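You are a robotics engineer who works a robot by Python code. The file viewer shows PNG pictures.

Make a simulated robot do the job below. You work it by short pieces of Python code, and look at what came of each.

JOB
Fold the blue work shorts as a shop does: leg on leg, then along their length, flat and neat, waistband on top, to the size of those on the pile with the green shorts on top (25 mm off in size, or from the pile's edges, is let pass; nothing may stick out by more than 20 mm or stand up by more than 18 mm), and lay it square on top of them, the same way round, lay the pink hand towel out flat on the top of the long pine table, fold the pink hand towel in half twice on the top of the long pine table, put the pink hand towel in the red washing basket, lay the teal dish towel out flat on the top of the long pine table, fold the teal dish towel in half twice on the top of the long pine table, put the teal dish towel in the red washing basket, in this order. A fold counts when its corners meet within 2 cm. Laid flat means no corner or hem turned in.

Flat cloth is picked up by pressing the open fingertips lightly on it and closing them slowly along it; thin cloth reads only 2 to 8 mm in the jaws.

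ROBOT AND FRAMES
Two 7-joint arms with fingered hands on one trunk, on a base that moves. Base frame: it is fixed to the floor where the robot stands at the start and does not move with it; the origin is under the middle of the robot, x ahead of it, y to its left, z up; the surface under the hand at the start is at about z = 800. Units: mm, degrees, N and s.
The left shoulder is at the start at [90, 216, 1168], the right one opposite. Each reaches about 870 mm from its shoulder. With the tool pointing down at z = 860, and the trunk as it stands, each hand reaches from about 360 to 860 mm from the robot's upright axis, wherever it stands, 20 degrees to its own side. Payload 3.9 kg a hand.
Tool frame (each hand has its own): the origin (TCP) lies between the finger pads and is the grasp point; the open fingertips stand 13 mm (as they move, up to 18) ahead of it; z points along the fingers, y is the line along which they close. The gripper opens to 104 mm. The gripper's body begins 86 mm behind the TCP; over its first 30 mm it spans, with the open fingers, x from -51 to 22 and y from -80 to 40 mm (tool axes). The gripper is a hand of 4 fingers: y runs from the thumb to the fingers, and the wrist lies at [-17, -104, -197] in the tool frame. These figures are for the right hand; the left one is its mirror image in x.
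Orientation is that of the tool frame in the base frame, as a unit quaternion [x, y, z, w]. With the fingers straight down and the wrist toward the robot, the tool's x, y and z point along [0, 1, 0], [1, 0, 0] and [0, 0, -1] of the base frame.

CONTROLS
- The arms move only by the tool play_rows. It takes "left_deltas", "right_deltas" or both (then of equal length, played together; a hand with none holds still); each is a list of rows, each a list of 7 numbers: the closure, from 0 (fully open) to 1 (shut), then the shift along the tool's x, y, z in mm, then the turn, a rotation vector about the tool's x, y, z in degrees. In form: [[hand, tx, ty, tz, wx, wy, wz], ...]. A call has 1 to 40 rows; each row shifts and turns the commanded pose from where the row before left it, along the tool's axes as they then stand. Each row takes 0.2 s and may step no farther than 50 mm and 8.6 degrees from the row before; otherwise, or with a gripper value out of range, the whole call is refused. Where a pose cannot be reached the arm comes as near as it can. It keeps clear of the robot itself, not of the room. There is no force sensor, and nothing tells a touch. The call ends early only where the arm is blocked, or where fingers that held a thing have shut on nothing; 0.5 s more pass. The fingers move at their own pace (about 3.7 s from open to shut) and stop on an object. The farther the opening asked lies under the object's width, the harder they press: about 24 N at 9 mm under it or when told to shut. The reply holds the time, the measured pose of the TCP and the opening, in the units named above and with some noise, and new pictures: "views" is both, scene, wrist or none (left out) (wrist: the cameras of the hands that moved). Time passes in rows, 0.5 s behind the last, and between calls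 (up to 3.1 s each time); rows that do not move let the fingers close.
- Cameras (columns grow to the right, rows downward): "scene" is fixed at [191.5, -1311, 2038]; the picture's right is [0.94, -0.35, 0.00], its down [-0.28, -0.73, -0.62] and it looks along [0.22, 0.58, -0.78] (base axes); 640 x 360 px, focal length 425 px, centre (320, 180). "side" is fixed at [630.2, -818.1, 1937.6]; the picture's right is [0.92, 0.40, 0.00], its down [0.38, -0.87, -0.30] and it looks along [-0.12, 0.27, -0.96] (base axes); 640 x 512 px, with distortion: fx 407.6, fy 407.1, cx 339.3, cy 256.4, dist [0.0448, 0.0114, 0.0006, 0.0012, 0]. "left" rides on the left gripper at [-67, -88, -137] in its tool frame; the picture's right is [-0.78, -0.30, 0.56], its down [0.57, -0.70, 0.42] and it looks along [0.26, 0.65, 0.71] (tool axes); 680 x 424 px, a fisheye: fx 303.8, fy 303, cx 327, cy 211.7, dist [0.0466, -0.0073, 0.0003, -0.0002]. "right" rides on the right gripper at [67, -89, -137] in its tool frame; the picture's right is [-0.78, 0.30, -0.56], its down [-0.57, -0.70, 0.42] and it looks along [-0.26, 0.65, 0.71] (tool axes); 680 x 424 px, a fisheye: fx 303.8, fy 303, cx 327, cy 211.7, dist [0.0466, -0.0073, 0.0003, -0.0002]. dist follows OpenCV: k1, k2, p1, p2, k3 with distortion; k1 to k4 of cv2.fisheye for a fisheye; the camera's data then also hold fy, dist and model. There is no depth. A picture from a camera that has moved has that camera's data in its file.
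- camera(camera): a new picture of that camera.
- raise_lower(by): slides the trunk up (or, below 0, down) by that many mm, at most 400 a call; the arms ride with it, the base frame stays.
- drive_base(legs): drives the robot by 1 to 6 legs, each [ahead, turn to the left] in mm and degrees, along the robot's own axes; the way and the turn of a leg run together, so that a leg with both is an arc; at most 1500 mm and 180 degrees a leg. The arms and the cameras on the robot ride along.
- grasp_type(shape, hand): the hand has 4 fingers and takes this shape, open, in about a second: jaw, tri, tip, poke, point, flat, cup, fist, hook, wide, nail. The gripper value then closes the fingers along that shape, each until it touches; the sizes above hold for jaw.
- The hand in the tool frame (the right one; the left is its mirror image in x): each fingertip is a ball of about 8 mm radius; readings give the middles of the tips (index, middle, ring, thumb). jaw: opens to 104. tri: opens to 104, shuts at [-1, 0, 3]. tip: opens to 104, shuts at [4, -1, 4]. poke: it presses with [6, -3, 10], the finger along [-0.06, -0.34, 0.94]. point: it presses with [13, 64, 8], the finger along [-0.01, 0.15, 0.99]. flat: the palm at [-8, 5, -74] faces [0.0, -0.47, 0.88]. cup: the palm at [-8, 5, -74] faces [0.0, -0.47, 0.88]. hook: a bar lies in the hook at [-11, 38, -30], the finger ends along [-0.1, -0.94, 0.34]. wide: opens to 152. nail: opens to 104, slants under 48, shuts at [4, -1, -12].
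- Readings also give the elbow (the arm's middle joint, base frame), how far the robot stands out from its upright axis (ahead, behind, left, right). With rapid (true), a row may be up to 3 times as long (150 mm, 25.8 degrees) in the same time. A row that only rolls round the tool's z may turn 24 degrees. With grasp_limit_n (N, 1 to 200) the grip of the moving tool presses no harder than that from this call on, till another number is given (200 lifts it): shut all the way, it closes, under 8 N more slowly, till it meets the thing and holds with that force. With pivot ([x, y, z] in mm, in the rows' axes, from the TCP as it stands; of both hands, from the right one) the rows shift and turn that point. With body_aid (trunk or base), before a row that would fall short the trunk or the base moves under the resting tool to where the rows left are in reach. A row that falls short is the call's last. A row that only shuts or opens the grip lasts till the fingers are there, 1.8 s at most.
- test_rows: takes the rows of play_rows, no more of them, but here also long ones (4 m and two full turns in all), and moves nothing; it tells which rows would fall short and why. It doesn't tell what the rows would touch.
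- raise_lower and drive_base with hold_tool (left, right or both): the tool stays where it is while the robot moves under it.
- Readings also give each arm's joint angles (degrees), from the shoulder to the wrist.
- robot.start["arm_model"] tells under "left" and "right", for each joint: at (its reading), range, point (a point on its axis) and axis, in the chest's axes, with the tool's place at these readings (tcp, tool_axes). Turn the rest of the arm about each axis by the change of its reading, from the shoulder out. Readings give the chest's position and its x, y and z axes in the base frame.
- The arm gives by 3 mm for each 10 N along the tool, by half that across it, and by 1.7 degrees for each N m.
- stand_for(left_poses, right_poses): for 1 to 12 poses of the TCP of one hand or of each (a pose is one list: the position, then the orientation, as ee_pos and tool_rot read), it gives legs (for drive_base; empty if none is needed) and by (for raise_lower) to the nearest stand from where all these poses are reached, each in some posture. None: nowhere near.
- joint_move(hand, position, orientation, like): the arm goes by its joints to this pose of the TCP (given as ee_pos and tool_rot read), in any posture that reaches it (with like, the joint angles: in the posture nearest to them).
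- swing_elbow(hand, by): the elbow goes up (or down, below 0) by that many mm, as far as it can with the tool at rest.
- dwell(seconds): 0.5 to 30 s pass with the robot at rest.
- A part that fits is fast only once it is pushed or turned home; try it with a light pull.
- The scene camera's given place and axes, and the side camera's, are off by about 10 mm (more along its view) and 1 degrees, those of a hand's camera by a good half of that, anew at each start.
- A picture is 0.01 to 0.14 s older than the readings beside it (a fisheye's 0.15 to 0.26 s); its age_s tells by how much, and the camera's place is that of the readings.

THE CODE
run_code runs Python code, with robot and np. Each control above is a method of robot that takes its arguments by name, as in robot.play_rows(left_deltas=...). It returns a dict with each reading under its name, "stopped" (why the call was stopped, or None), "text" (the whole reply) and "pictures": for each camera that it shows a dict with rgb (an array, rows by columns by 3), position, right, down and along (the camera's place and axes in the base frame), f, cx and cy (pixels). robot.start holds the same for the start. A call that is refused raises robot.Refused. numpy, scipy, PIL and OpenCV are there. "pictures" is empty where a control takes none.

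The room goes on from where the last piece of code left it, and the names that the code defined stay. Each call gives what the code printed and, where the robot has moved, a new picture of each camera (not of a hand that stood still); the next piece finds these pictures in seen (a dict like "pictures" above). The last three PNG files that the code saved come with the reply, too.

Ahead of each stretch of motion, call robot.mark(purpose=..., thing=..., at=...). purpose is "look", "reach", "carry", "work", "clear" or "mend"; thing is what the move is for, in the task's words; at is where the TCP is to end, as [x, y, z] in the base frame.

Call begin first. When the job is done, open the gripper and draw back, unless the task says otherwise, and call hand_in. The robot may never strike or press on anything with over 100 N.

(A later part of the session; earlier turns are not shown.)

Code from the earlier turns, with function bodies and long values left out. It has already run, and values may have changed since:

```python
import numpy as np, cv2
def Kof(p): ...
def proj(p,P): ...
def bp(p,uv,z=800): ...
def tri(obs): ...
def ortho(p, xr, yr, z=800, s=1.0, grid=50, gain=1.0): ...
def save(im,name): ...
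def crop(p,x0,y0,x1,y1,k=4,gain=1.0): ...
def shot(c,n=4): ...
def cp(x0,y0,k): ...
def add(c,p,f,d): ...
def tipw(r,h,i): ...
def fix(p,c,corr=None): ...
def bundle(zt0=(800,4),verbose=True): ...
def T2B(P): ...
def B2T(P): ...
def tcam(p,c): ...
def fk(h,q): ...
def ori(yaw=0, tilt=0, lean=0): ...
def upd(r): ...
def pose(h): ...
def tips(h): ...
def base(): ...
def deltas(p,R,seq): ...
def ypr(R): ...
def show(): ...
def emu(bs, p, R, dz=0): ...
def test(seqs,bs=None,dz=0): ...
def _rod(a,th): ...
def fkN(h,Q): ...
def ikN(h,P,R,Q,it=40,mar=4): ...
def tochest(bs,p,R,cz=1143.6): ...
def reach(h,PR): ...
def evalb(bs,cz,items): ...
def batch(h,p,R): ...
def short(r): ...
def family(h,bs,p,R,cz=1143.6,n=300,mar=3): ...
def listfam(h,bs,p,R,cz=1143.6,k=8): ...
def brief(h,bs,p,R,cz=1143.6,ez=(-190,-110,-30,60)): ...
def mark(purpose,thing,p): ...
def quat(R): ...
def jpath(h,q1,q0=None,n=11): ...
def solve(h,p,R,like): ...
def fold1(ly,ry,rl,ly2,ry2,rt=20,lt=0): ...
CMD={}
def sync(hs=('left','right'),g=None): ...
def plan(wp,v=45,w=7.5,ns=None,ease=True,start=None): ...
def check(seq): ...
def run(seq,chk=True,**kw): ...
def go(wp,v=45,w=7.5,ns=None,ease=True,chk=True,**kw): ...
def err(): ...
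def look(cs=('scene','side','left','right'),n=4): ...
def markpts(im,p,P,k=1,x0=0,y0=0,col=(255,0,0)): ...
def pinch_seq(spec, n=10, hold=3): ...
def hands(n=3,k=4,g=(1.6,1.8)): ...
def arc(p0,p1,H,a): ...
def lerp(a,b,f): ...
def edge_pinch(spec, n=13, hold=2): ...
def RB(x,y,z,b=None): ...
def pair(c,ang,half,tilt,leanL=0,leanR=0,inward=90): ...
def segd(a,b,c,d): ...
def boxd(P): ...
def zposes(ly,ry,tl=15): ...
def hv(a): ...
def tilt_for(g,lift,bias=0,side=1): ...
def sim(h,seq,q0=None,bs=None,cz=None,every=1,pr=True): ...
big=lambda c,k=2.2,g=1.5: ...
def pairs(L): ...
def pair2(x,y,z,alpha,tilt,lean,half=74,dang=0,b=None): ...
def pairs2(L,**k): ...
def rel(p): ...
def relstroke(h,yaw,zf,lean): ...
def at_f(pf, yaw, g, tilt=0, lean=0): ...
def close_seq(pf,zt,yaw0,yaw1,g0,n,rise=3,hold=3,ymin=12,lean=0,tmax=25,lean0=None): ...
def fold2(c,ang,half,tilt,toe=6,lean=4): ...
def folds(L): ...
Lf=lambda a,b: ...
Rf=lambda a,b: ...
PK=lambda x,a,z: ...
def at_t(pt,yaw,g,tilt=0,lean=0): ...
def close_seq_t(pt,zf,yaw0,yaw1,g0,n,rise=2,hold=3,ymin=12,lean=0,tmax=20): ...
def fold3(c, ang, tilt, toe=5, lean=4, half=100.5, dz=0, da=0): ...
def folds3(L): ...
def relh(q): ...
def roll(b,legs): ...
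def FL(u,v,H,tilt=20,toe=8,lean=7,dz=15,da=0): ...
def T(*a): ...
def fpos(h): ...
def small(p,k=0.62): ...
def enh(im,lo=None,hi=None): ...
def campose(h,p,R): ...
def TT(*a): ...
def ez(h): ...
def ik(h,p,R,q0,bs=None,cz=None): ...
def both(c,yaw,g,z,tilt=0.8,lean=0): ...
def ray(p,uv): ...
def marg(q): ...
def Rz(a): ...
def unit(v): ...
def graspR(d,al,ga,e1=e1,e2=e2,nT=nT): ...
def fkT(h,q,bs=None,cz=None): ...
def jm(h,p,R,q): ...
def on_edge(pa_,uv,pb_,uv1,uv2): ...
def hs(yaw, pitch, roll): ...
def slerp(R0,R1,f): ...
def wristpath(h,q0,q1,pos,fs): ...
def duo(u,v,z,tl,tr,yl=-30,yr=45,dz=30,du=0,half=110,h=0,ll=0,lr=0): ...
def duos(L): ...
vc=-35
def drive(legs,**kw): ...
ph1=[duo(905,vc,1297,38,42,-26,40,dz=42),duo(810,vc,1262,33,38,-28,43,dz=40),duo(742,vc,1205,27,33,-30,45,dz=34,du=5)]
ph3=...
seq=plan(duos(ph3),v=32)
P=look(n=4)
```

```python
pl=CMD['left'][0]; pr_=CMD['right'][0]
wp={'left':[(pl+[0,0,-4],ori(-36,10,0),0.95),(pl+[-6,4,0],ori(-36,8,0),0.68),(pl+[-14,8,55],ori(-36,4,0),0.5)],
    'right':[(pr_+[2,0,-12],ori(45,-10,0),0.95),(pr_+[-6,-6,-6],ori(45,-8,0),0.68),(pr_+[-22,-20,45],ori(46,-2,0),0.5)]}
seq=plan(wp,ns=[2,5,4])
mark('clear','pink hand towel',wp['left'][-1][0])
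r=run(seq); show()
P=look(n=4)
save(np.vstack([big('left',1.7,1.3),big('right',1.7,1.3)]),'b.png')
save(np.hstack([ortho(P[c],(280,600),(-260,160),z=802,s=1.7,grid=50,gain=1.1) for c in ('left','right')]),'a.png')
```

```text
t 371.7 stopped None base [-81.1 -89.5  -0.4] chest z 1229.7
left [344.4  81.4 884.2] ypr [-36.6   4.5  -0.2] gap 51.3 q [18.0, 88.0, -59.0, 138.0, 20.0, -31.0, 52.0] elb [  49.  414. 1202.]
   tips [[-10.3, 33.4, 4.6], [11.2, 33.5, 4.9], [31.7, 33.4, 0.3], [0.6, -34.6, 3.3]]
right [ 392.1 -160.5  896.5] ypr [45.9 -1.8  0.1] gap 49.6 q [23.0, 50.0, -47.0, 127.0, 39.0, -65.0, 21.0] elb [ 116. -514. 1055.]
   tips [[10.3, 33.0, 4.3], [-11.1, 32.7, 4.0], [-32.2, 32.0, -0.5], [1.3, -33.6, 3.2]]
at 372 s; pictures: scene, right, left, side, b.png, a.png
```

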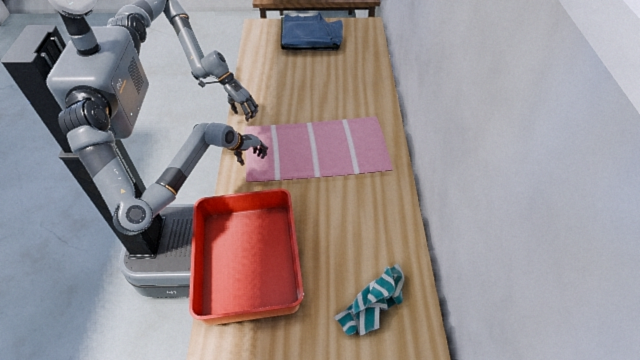

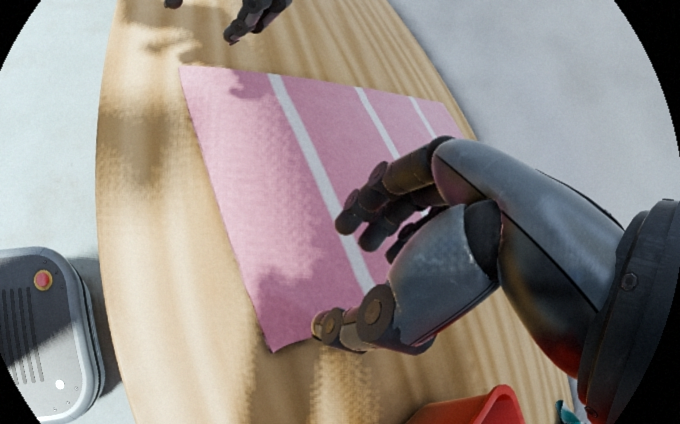

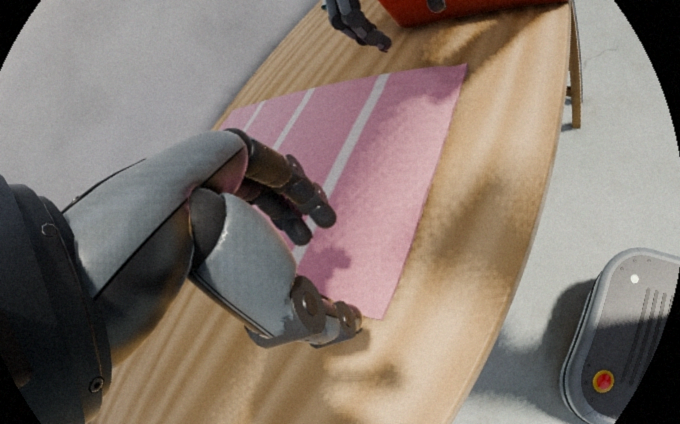

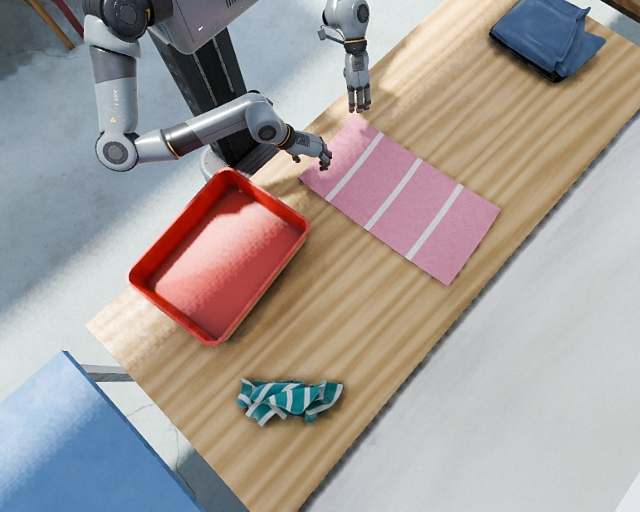

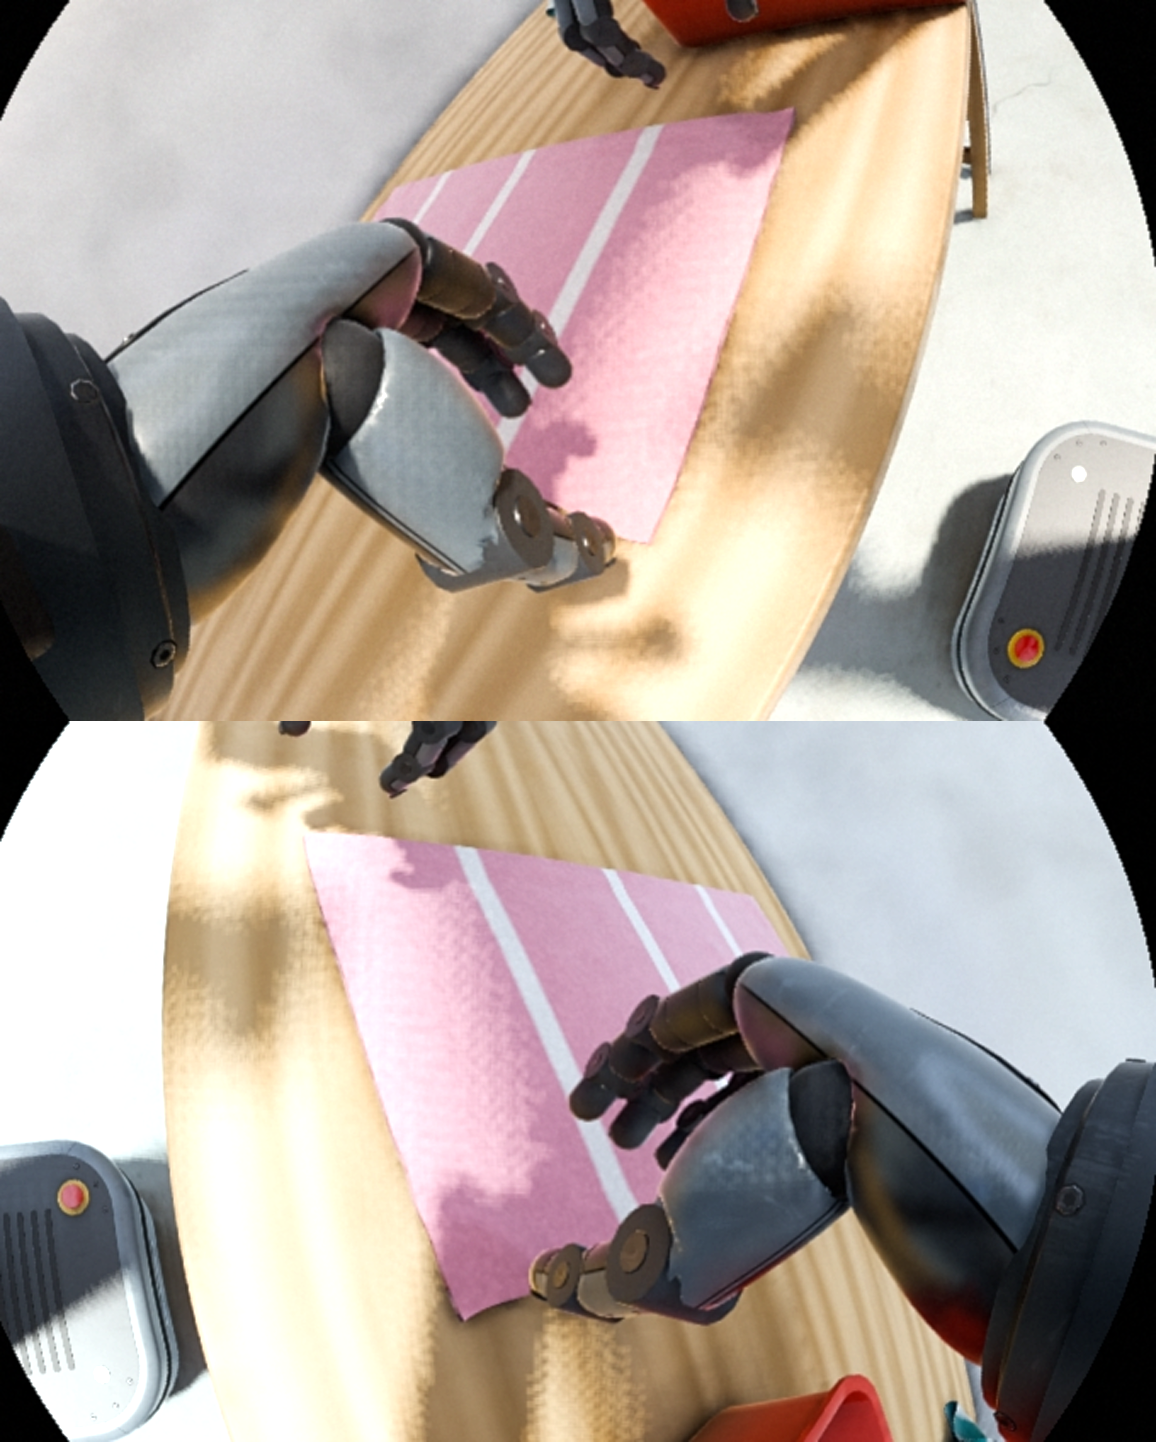

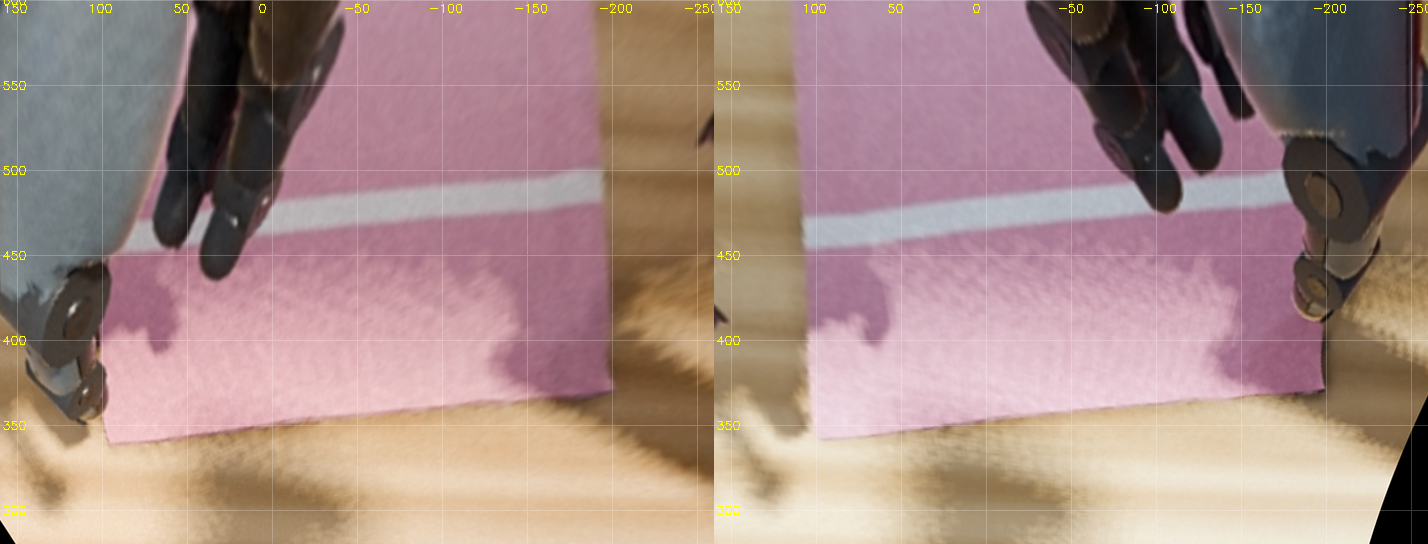

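```python
r=robot.dwell(seconds=1.5); upd(r)
cB=np.array([340,96,0.]); cA=np.array([369,-199,0.]); cC=np.array([896,145,0.]); cD=np.array([926,-152,0.])
hh=5.3; eh=hv(hh); el_=hv(hh+90)
span=57; g0=(60-span/2)/51
PN={'left':dict(t=cB+10*eh-18*el_,yaw=hh-15,z=810.0),'right':dict(t=cA+10*eh+18*el_,yaw=hh+15,z=811.5)}
for h,d in PN.items(): d['c']=d['t']+hv(d['yaw'])*span/2
wp={h:[both(d['c'],d['yaw'],g0,840),both(d['c'],d['yaw'],g0,d['z']+8),both(d['c'],d['yaw'],g0,d['z'])] for h,d in PN.items()}
seq=plan(wp,ns=[4,2,2])
sim('left',seq['left'],every=3); sim('right',seq['right'],every=3)
mark('reach','pink hand towel',wp['left'][-1][0])
r=run(seq); err()
P=look(('left','right'))
save(np.hstack([crop(P['left'],240,170,420,370,4,1.3),crop(P['right'],260,170,440,370,4,1.4)]),'a.png')
```

```text
0 [352.  79. 882.] e 0.0 [19, 84, -59, 137, 19, -36, 53] el [  57.  414. 1188.] wr [ 264.  158. 1071.] box 247.0
3 [377.  75. 854.] e 0.0 [18, 71, -59, 131, 12, -52, 66] el [  72.  393. 1125.] wr [ 276.  122. 1047.] box 243.0
6 [380.  74. 822.] e 0.0 [16, 65, -60, 126, 7, -56, 71] el [  72.  379. 1096.] wr [ 277.  109. 1017.] box 242.0
9 [380.  74. 813.] e 0.0 [16, 64, -61, 125, 6, -55, 71] el [  71.  377. 1092.] wr [ 277.  109. 1009.] box 243.0
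0 [ 397. -163.  890.] e 0.0 [23, 49, -47, 126, 37, -64, 22] el [ 112. -509. 1052.] wr [ 338. -243. 1090.] box 291.0
3 [ 403. -170.  855.] e 0.0 [16, 43, -49, 122, 18, -65, 38] el [  85. -490. 1020.] wr [ 317. -231. 1051.] box 269.0
6 [ 404. -170.  823.] e 0.0 [13, 40, -51, 118, 9, -63, 44] el [  71. -477. 1004.] wr [ 309. -223. 1018.] box 264.0
9 [ 404. -170.  815.] e 0.0 [13, 39, -51, 116, 8, -62, 44] el [  69. -476. 1002.] wr [ 309. -223. 1010.] box 265.0
left cmd [379.7  74.2 813.5] g 0.62 err [-2.   1.6  0.5] rot [-0.2 -0.3  0.9] gap 40.6 
    tipsT [[402.9, 61.7, 810.8], [406.2, 82.4, 810.2], [411.3, 102.2, 813.3], [350.5, 81.0, 810.1]] 
    tool [[-9.2, 27.3, 3.7], [11.8, 26.8, 4.2], [32.1, 28.2, 1.0], [0.1, -27.7, 3.4]]
right cmd [ 404.  -170.3  815. ] g 0.62 err [-4.3  0.9  2.1] rot [-0.   0.2 -0. ] gap 40.0 
    tipsT [[422.0, -150.9, 813.9], [428.7, -170.6, 813.0], [437.2, -188.9, 817.2], [373.3, -179.8, 813.8]] 
    tool [[9.6, 27.3, 3.6], [-11.2, 26.8, 4.4], [-31.3, 28.4, 0.2], [-0.6, -28.4, 2.9]]
at 376 s; pictures: scene, right, left, side, a.png
```

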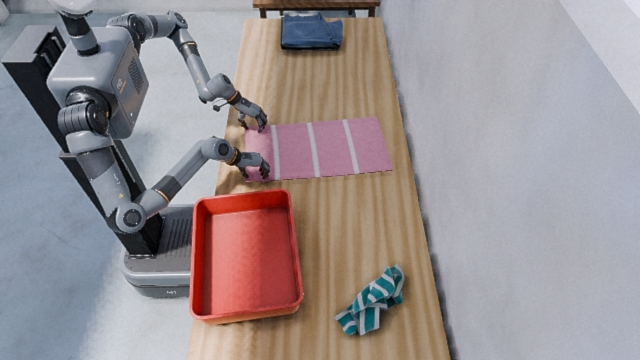

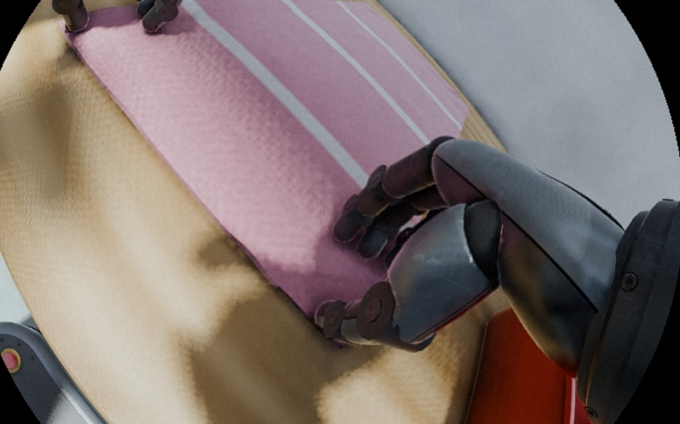

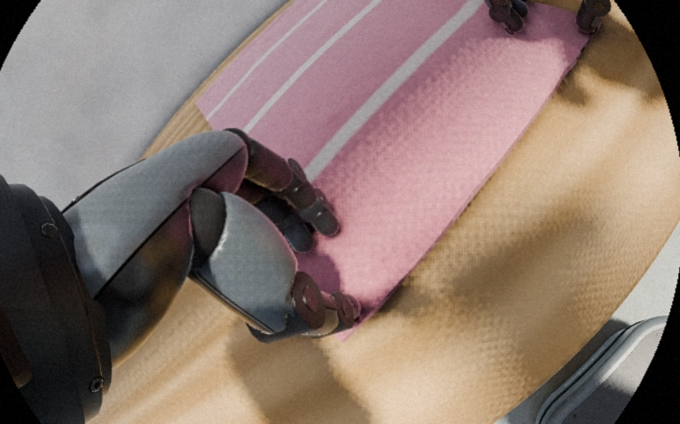

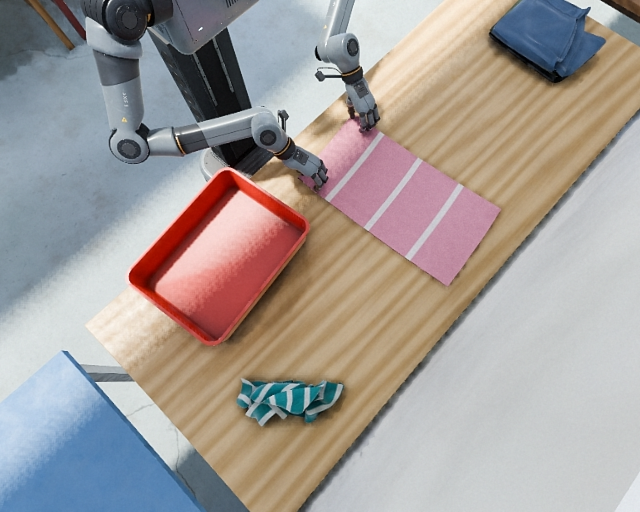

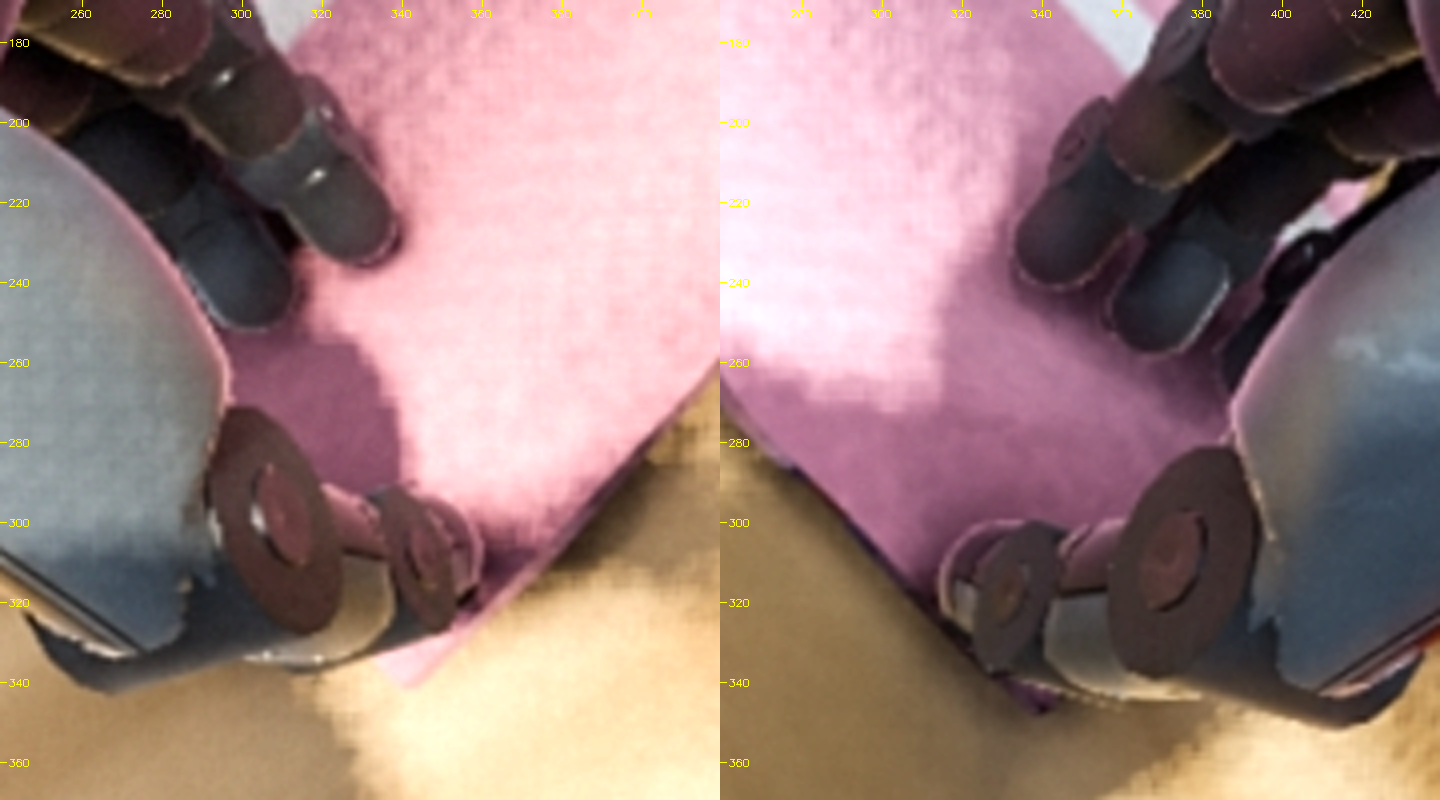

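```python
PN['right']['z']=810.3; PN['left']['z']=809.7
def cl(d,g,dz=0,t=0.8,fix=1.0):
    sh=(d.get('y0',span/2)-max(60-51*g,11))*fix
    return both(d['c']+hv(d['yaw'])*sh,d['yaw'],g,d['z']+dz,t)
seq={h:[cl(d,g) for g in (g0,0.655,0.69,0.73,0.77)] for h,d in PN.items()}
mark('work','pink hand towel',seq['left'][-1][0])
r=run(seq,grasp_limit_n=15); err()
P=look(('left','right'))
save(np.hstack([crop(P['left'],240,170,420,370,4,1.2),crop(P['right'],260,170,440,370,4,1.3)]),'a.png')
```

```text
left cmd [387.3  72.9 813.2] g 0.77 err [-2.1  1.5  0.1] rot [-0.2 -0.3  0.9] gap 18.3 
    tipsT [[397.7, 63.7, 810.4], [402.5, 82.7, 810.2], [404.5, 102.3, 812.6], [374.4, 75.6, 812.6]] 
    tool [[-8.2, 14.1, 3.2], [11.4, 15.3, 3.3], [31.0, 13.7, 0.8], [-0.8, -10.9, 0.5]]
right cmd [ 411.3 -167.6  813.8] g 0.77 err [-4.2  1.3  1.9] rot [-0.   0.3 -0. ] gap 19.1 
    tipsT [[417.2, -153.8, 812.8], [426.1, -170.0, 813.6], [431.9, -190.2, 816.0], [399.6, -168.1, 815.4]] 
    tool [[8.1, 13.8, 3.1], [-10.1, 16.5, 2.3], [-31.1, 15.0, -0.3], [0.9, -7.6, 0.2]]
at 378 s; pictures: scene, right, left, side, a.png
```

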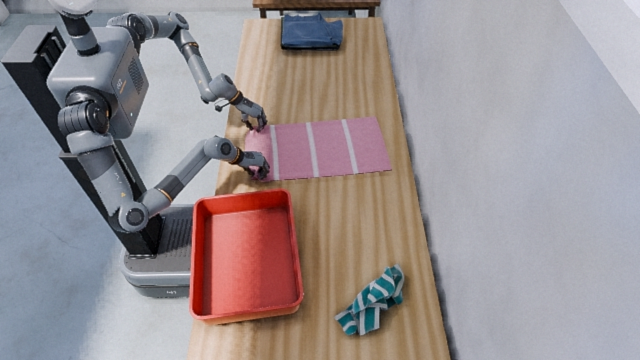

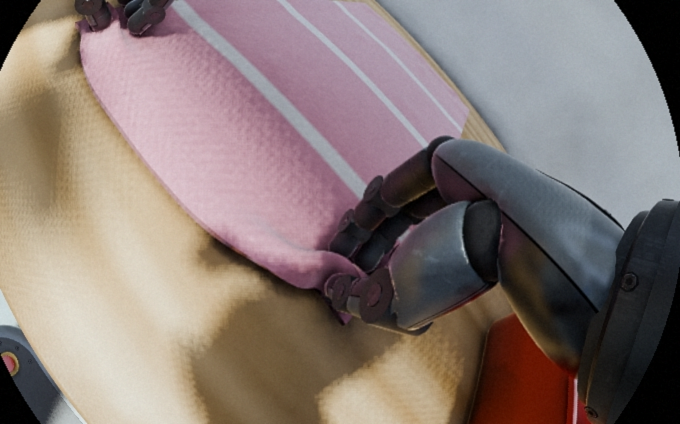

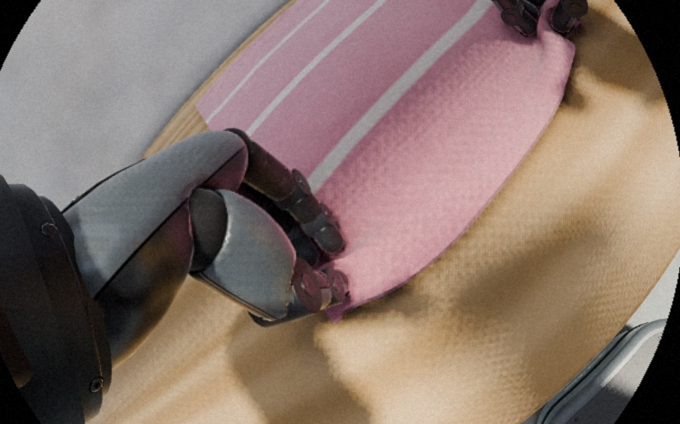

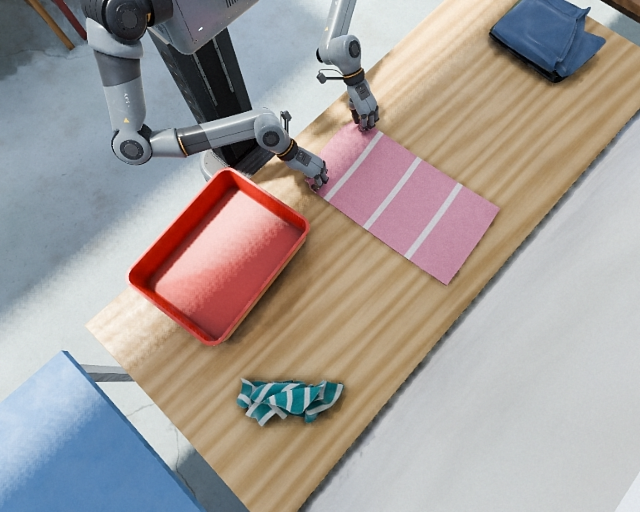

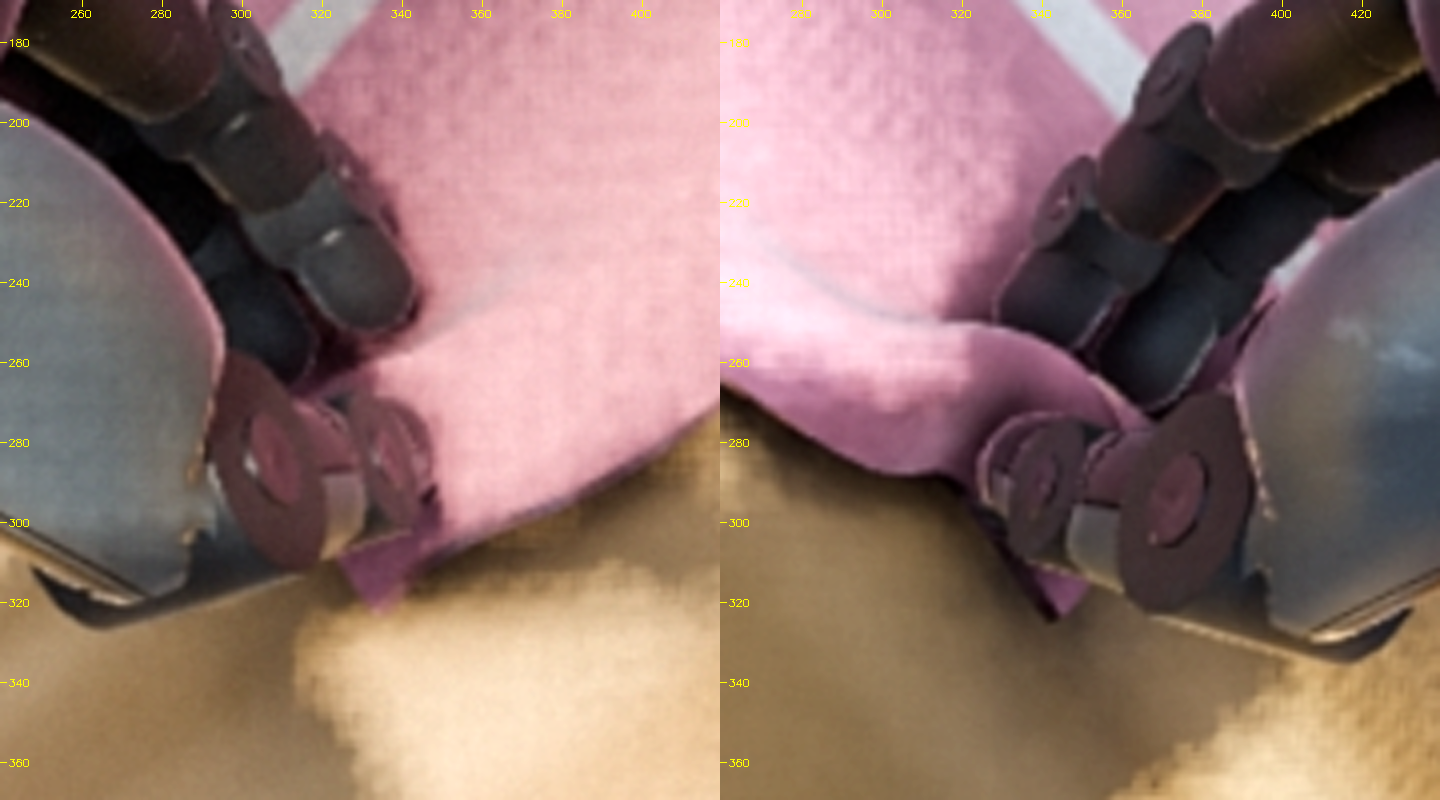

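```python
s1={h:[both(d['c']+hv(d['yaw'])*sh,d['yaw'],g,d['z']+dz,t) for g,sh,dz,t in ((0.83,9.5,0.5,3),(0.89,11,1,5),(0.95,11,1.5,6),(1,11,2,6),(1,11,2,6),(1,11,2,6))] for h,d in PN.items()}
m0=(s1['left'][-1][0]+s1['right'][-1][0])/2; dd=s1['left'][-1][0]-s1['right'][-1][0]; print(m0,dd,np.linalg.norm(dd))
def two(m,ds,dl,H,toe,tilt,half,h=None,skew=0):
    h=hh if h is None else h; c=np.array([m[0],m[1],800+H])+hv(h)*ds+hv(h+90)*dl; o=hv(h+90)*half+hv(h)*skew/2
    return (c+o,ori(h-toe,tilt,0),1),(c-o,ori(h+toe,tilt,0),1)
hf=119
s2=plan(duos([two(m0,12,0,55,14,10,hf),two(m0,50,5,105,12,10,hf),two(m0,102,12,140,9,5,hf)]),start={h:s1[h][-1] for h in s1},v=28)
seq={h:s1[h]+s2[h] for h in s1}
mark('work','pink hand towel',seq['left'][-1][0])
r=run(seq); err()
P=look(n=4)
save(np.vstack([big('left',1.7,1.2),big('right',1.7,1.2)]),'b.png')
```

```text
[402.1 -47.1 815.5] [-23.8 239.   -0.6] 240.16646464806806
left cmd [491.6  92.8 940. ] g 1.00 err [-1.6  0.6 -0.7] rot [ 0.1 -0.3  0.9] gap 7.0 
    tipsT [[500.5, 84.5, 937.2], [501.3, 103.8, 937.5], [498.2, 123.0, 939.7], [485.0, 92.9, 938.1]] 
    tool [[-8.0, 11.0, 3.1], [11.3, 10.3, 2.7], [30.2, 5.9, 0.0], [-0.9, -5.0, 0.8]]
right cmd [ 513.5 -144.2  940. ] g 1.00 err [-3.7  0.6  1.3] rot [0.2 0.3 0.2] gap 7.8 
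    tipsT [[517.9, -133.4, 939.0], [524.9, -151.6, 937.9], [524.0, -170.8, 942.0], [502.9, -145.0, 938.9]] 
    tool [[8.0, 10.0, 3.2], [-11.4, 12.3, 4.4], [-29.8, 7.1, -0.3], [0.4, -7.3, 1.8]]
at 382 s; pictures: scene, right, left, side, b.png
```

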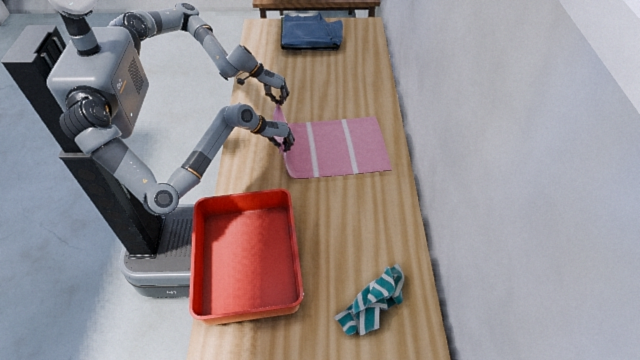

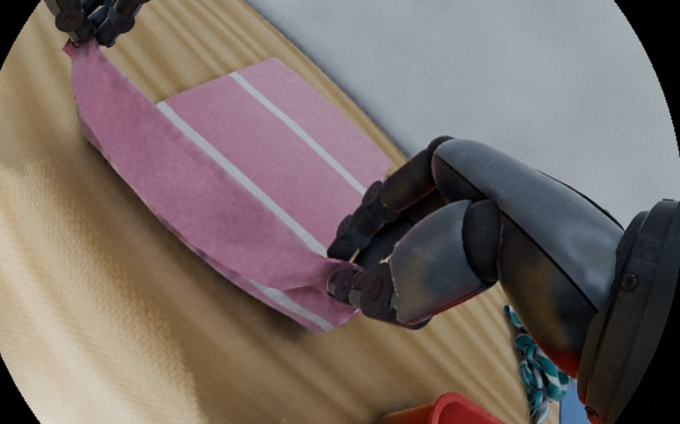

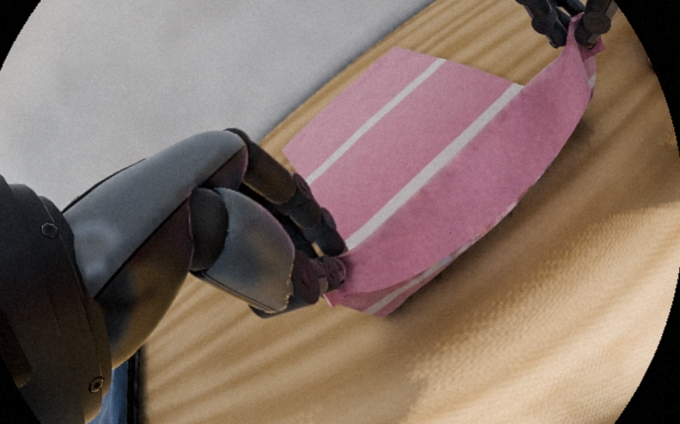

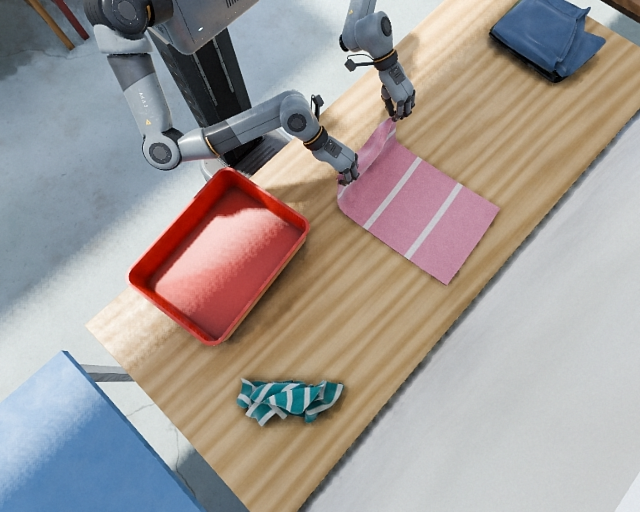

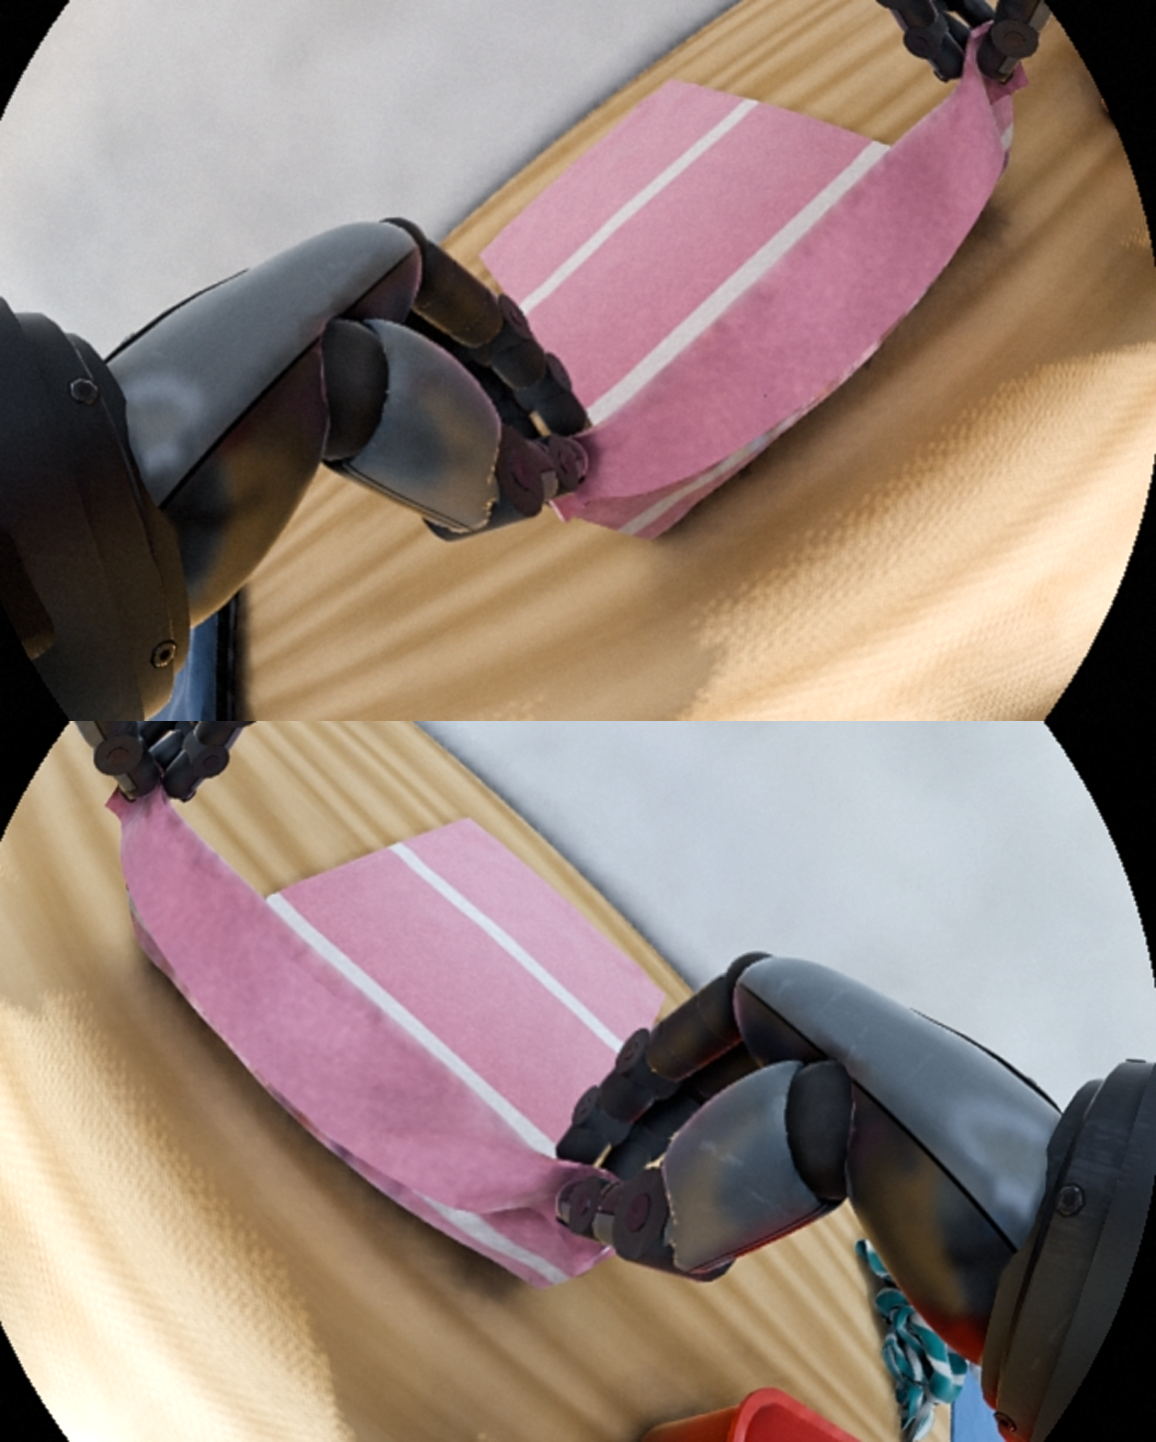

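```python
mark('work','pink hand towel',CMD['left'][0]+[262,0,0])
r=drive([[262,0]]); show(); err()
P=look(n=4)
save(np.vstack([big('left',1.7,1.2),big('right',1.7,1.2)]),'b.png')
save(np.hstack([ortho(P[c],(550,1000),(-260,220),z=802,s=1.5,grid=50,gain=1.1) for c in ('side','scene')]),'a.png')
```

```text
t 383.5 stopped None base [180.5 -94.3   0.1] chest z 1228.6
left [750.   95.5 940.4] ypr [-4.3  5.2 -0.2] gap 7.0 q [32.0, 67.0, -51.0, 123.0, 27.0, -62.0, 66.0] elb [ 388.  374. 1136.]
   tips [[-8.0, 11.0, 3.1], [11.3, 10.3, 2.7], [30.2, 5.9, 0.0], [-0.9, -5.0, 0.8]]
right [ 771.2 -141.3  942.3] ypr [14.4  4.9  0.3] gap 4.6 q [32.0, 32.0, -44.0, 111.0, 17.0, -76.0, 46.0] elb [ 433. -434. 1027.]
   tips [[7.5, 9.9, 4.2], [-11.4, 12.3, 4.4], [-29.7, 6.2, 0.0], [0.4, -7.3, 1.8]]
left cmd [751.6  92.8 940. ] g 1.00 err [-1.6  2.7  0.4] rot [-0.2 -0.3  1.1] gap 7.0 
    tipsT [[760.6, 86.7, 938.3], [761.3, 106.0, 938.6], [758.1, 125.2, 940.8], [745.1, 95.0, 939.2]] 
    tool [[-8.0, 11.0, 3.1], [11.3, 10.3, 2.7], [30.2, 5.9, 0.0], [-0.9, -5.0, 0.8]]
right cmd [ 775.7 -144.   940. ] g 1.00 err [-4.5  2.7  2.3] rot [0.1 0.3 0.4] gap 4.6 
    tipsT [[779.2, -131.4, 939.0], [786.3, -149.2, 938.9], [784.6, -168.5, 942.7], [764.2, -142.6, 939.9]] 
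    tool [[7.5, 9.9, 4.2], [-11.4, 12.3, 4.4], [-29.7, 6.2, 0.0], [0.4, -7.3, 1.8]]
at 384 s; pictures: scene, right, left, side, b.png, a.png
```

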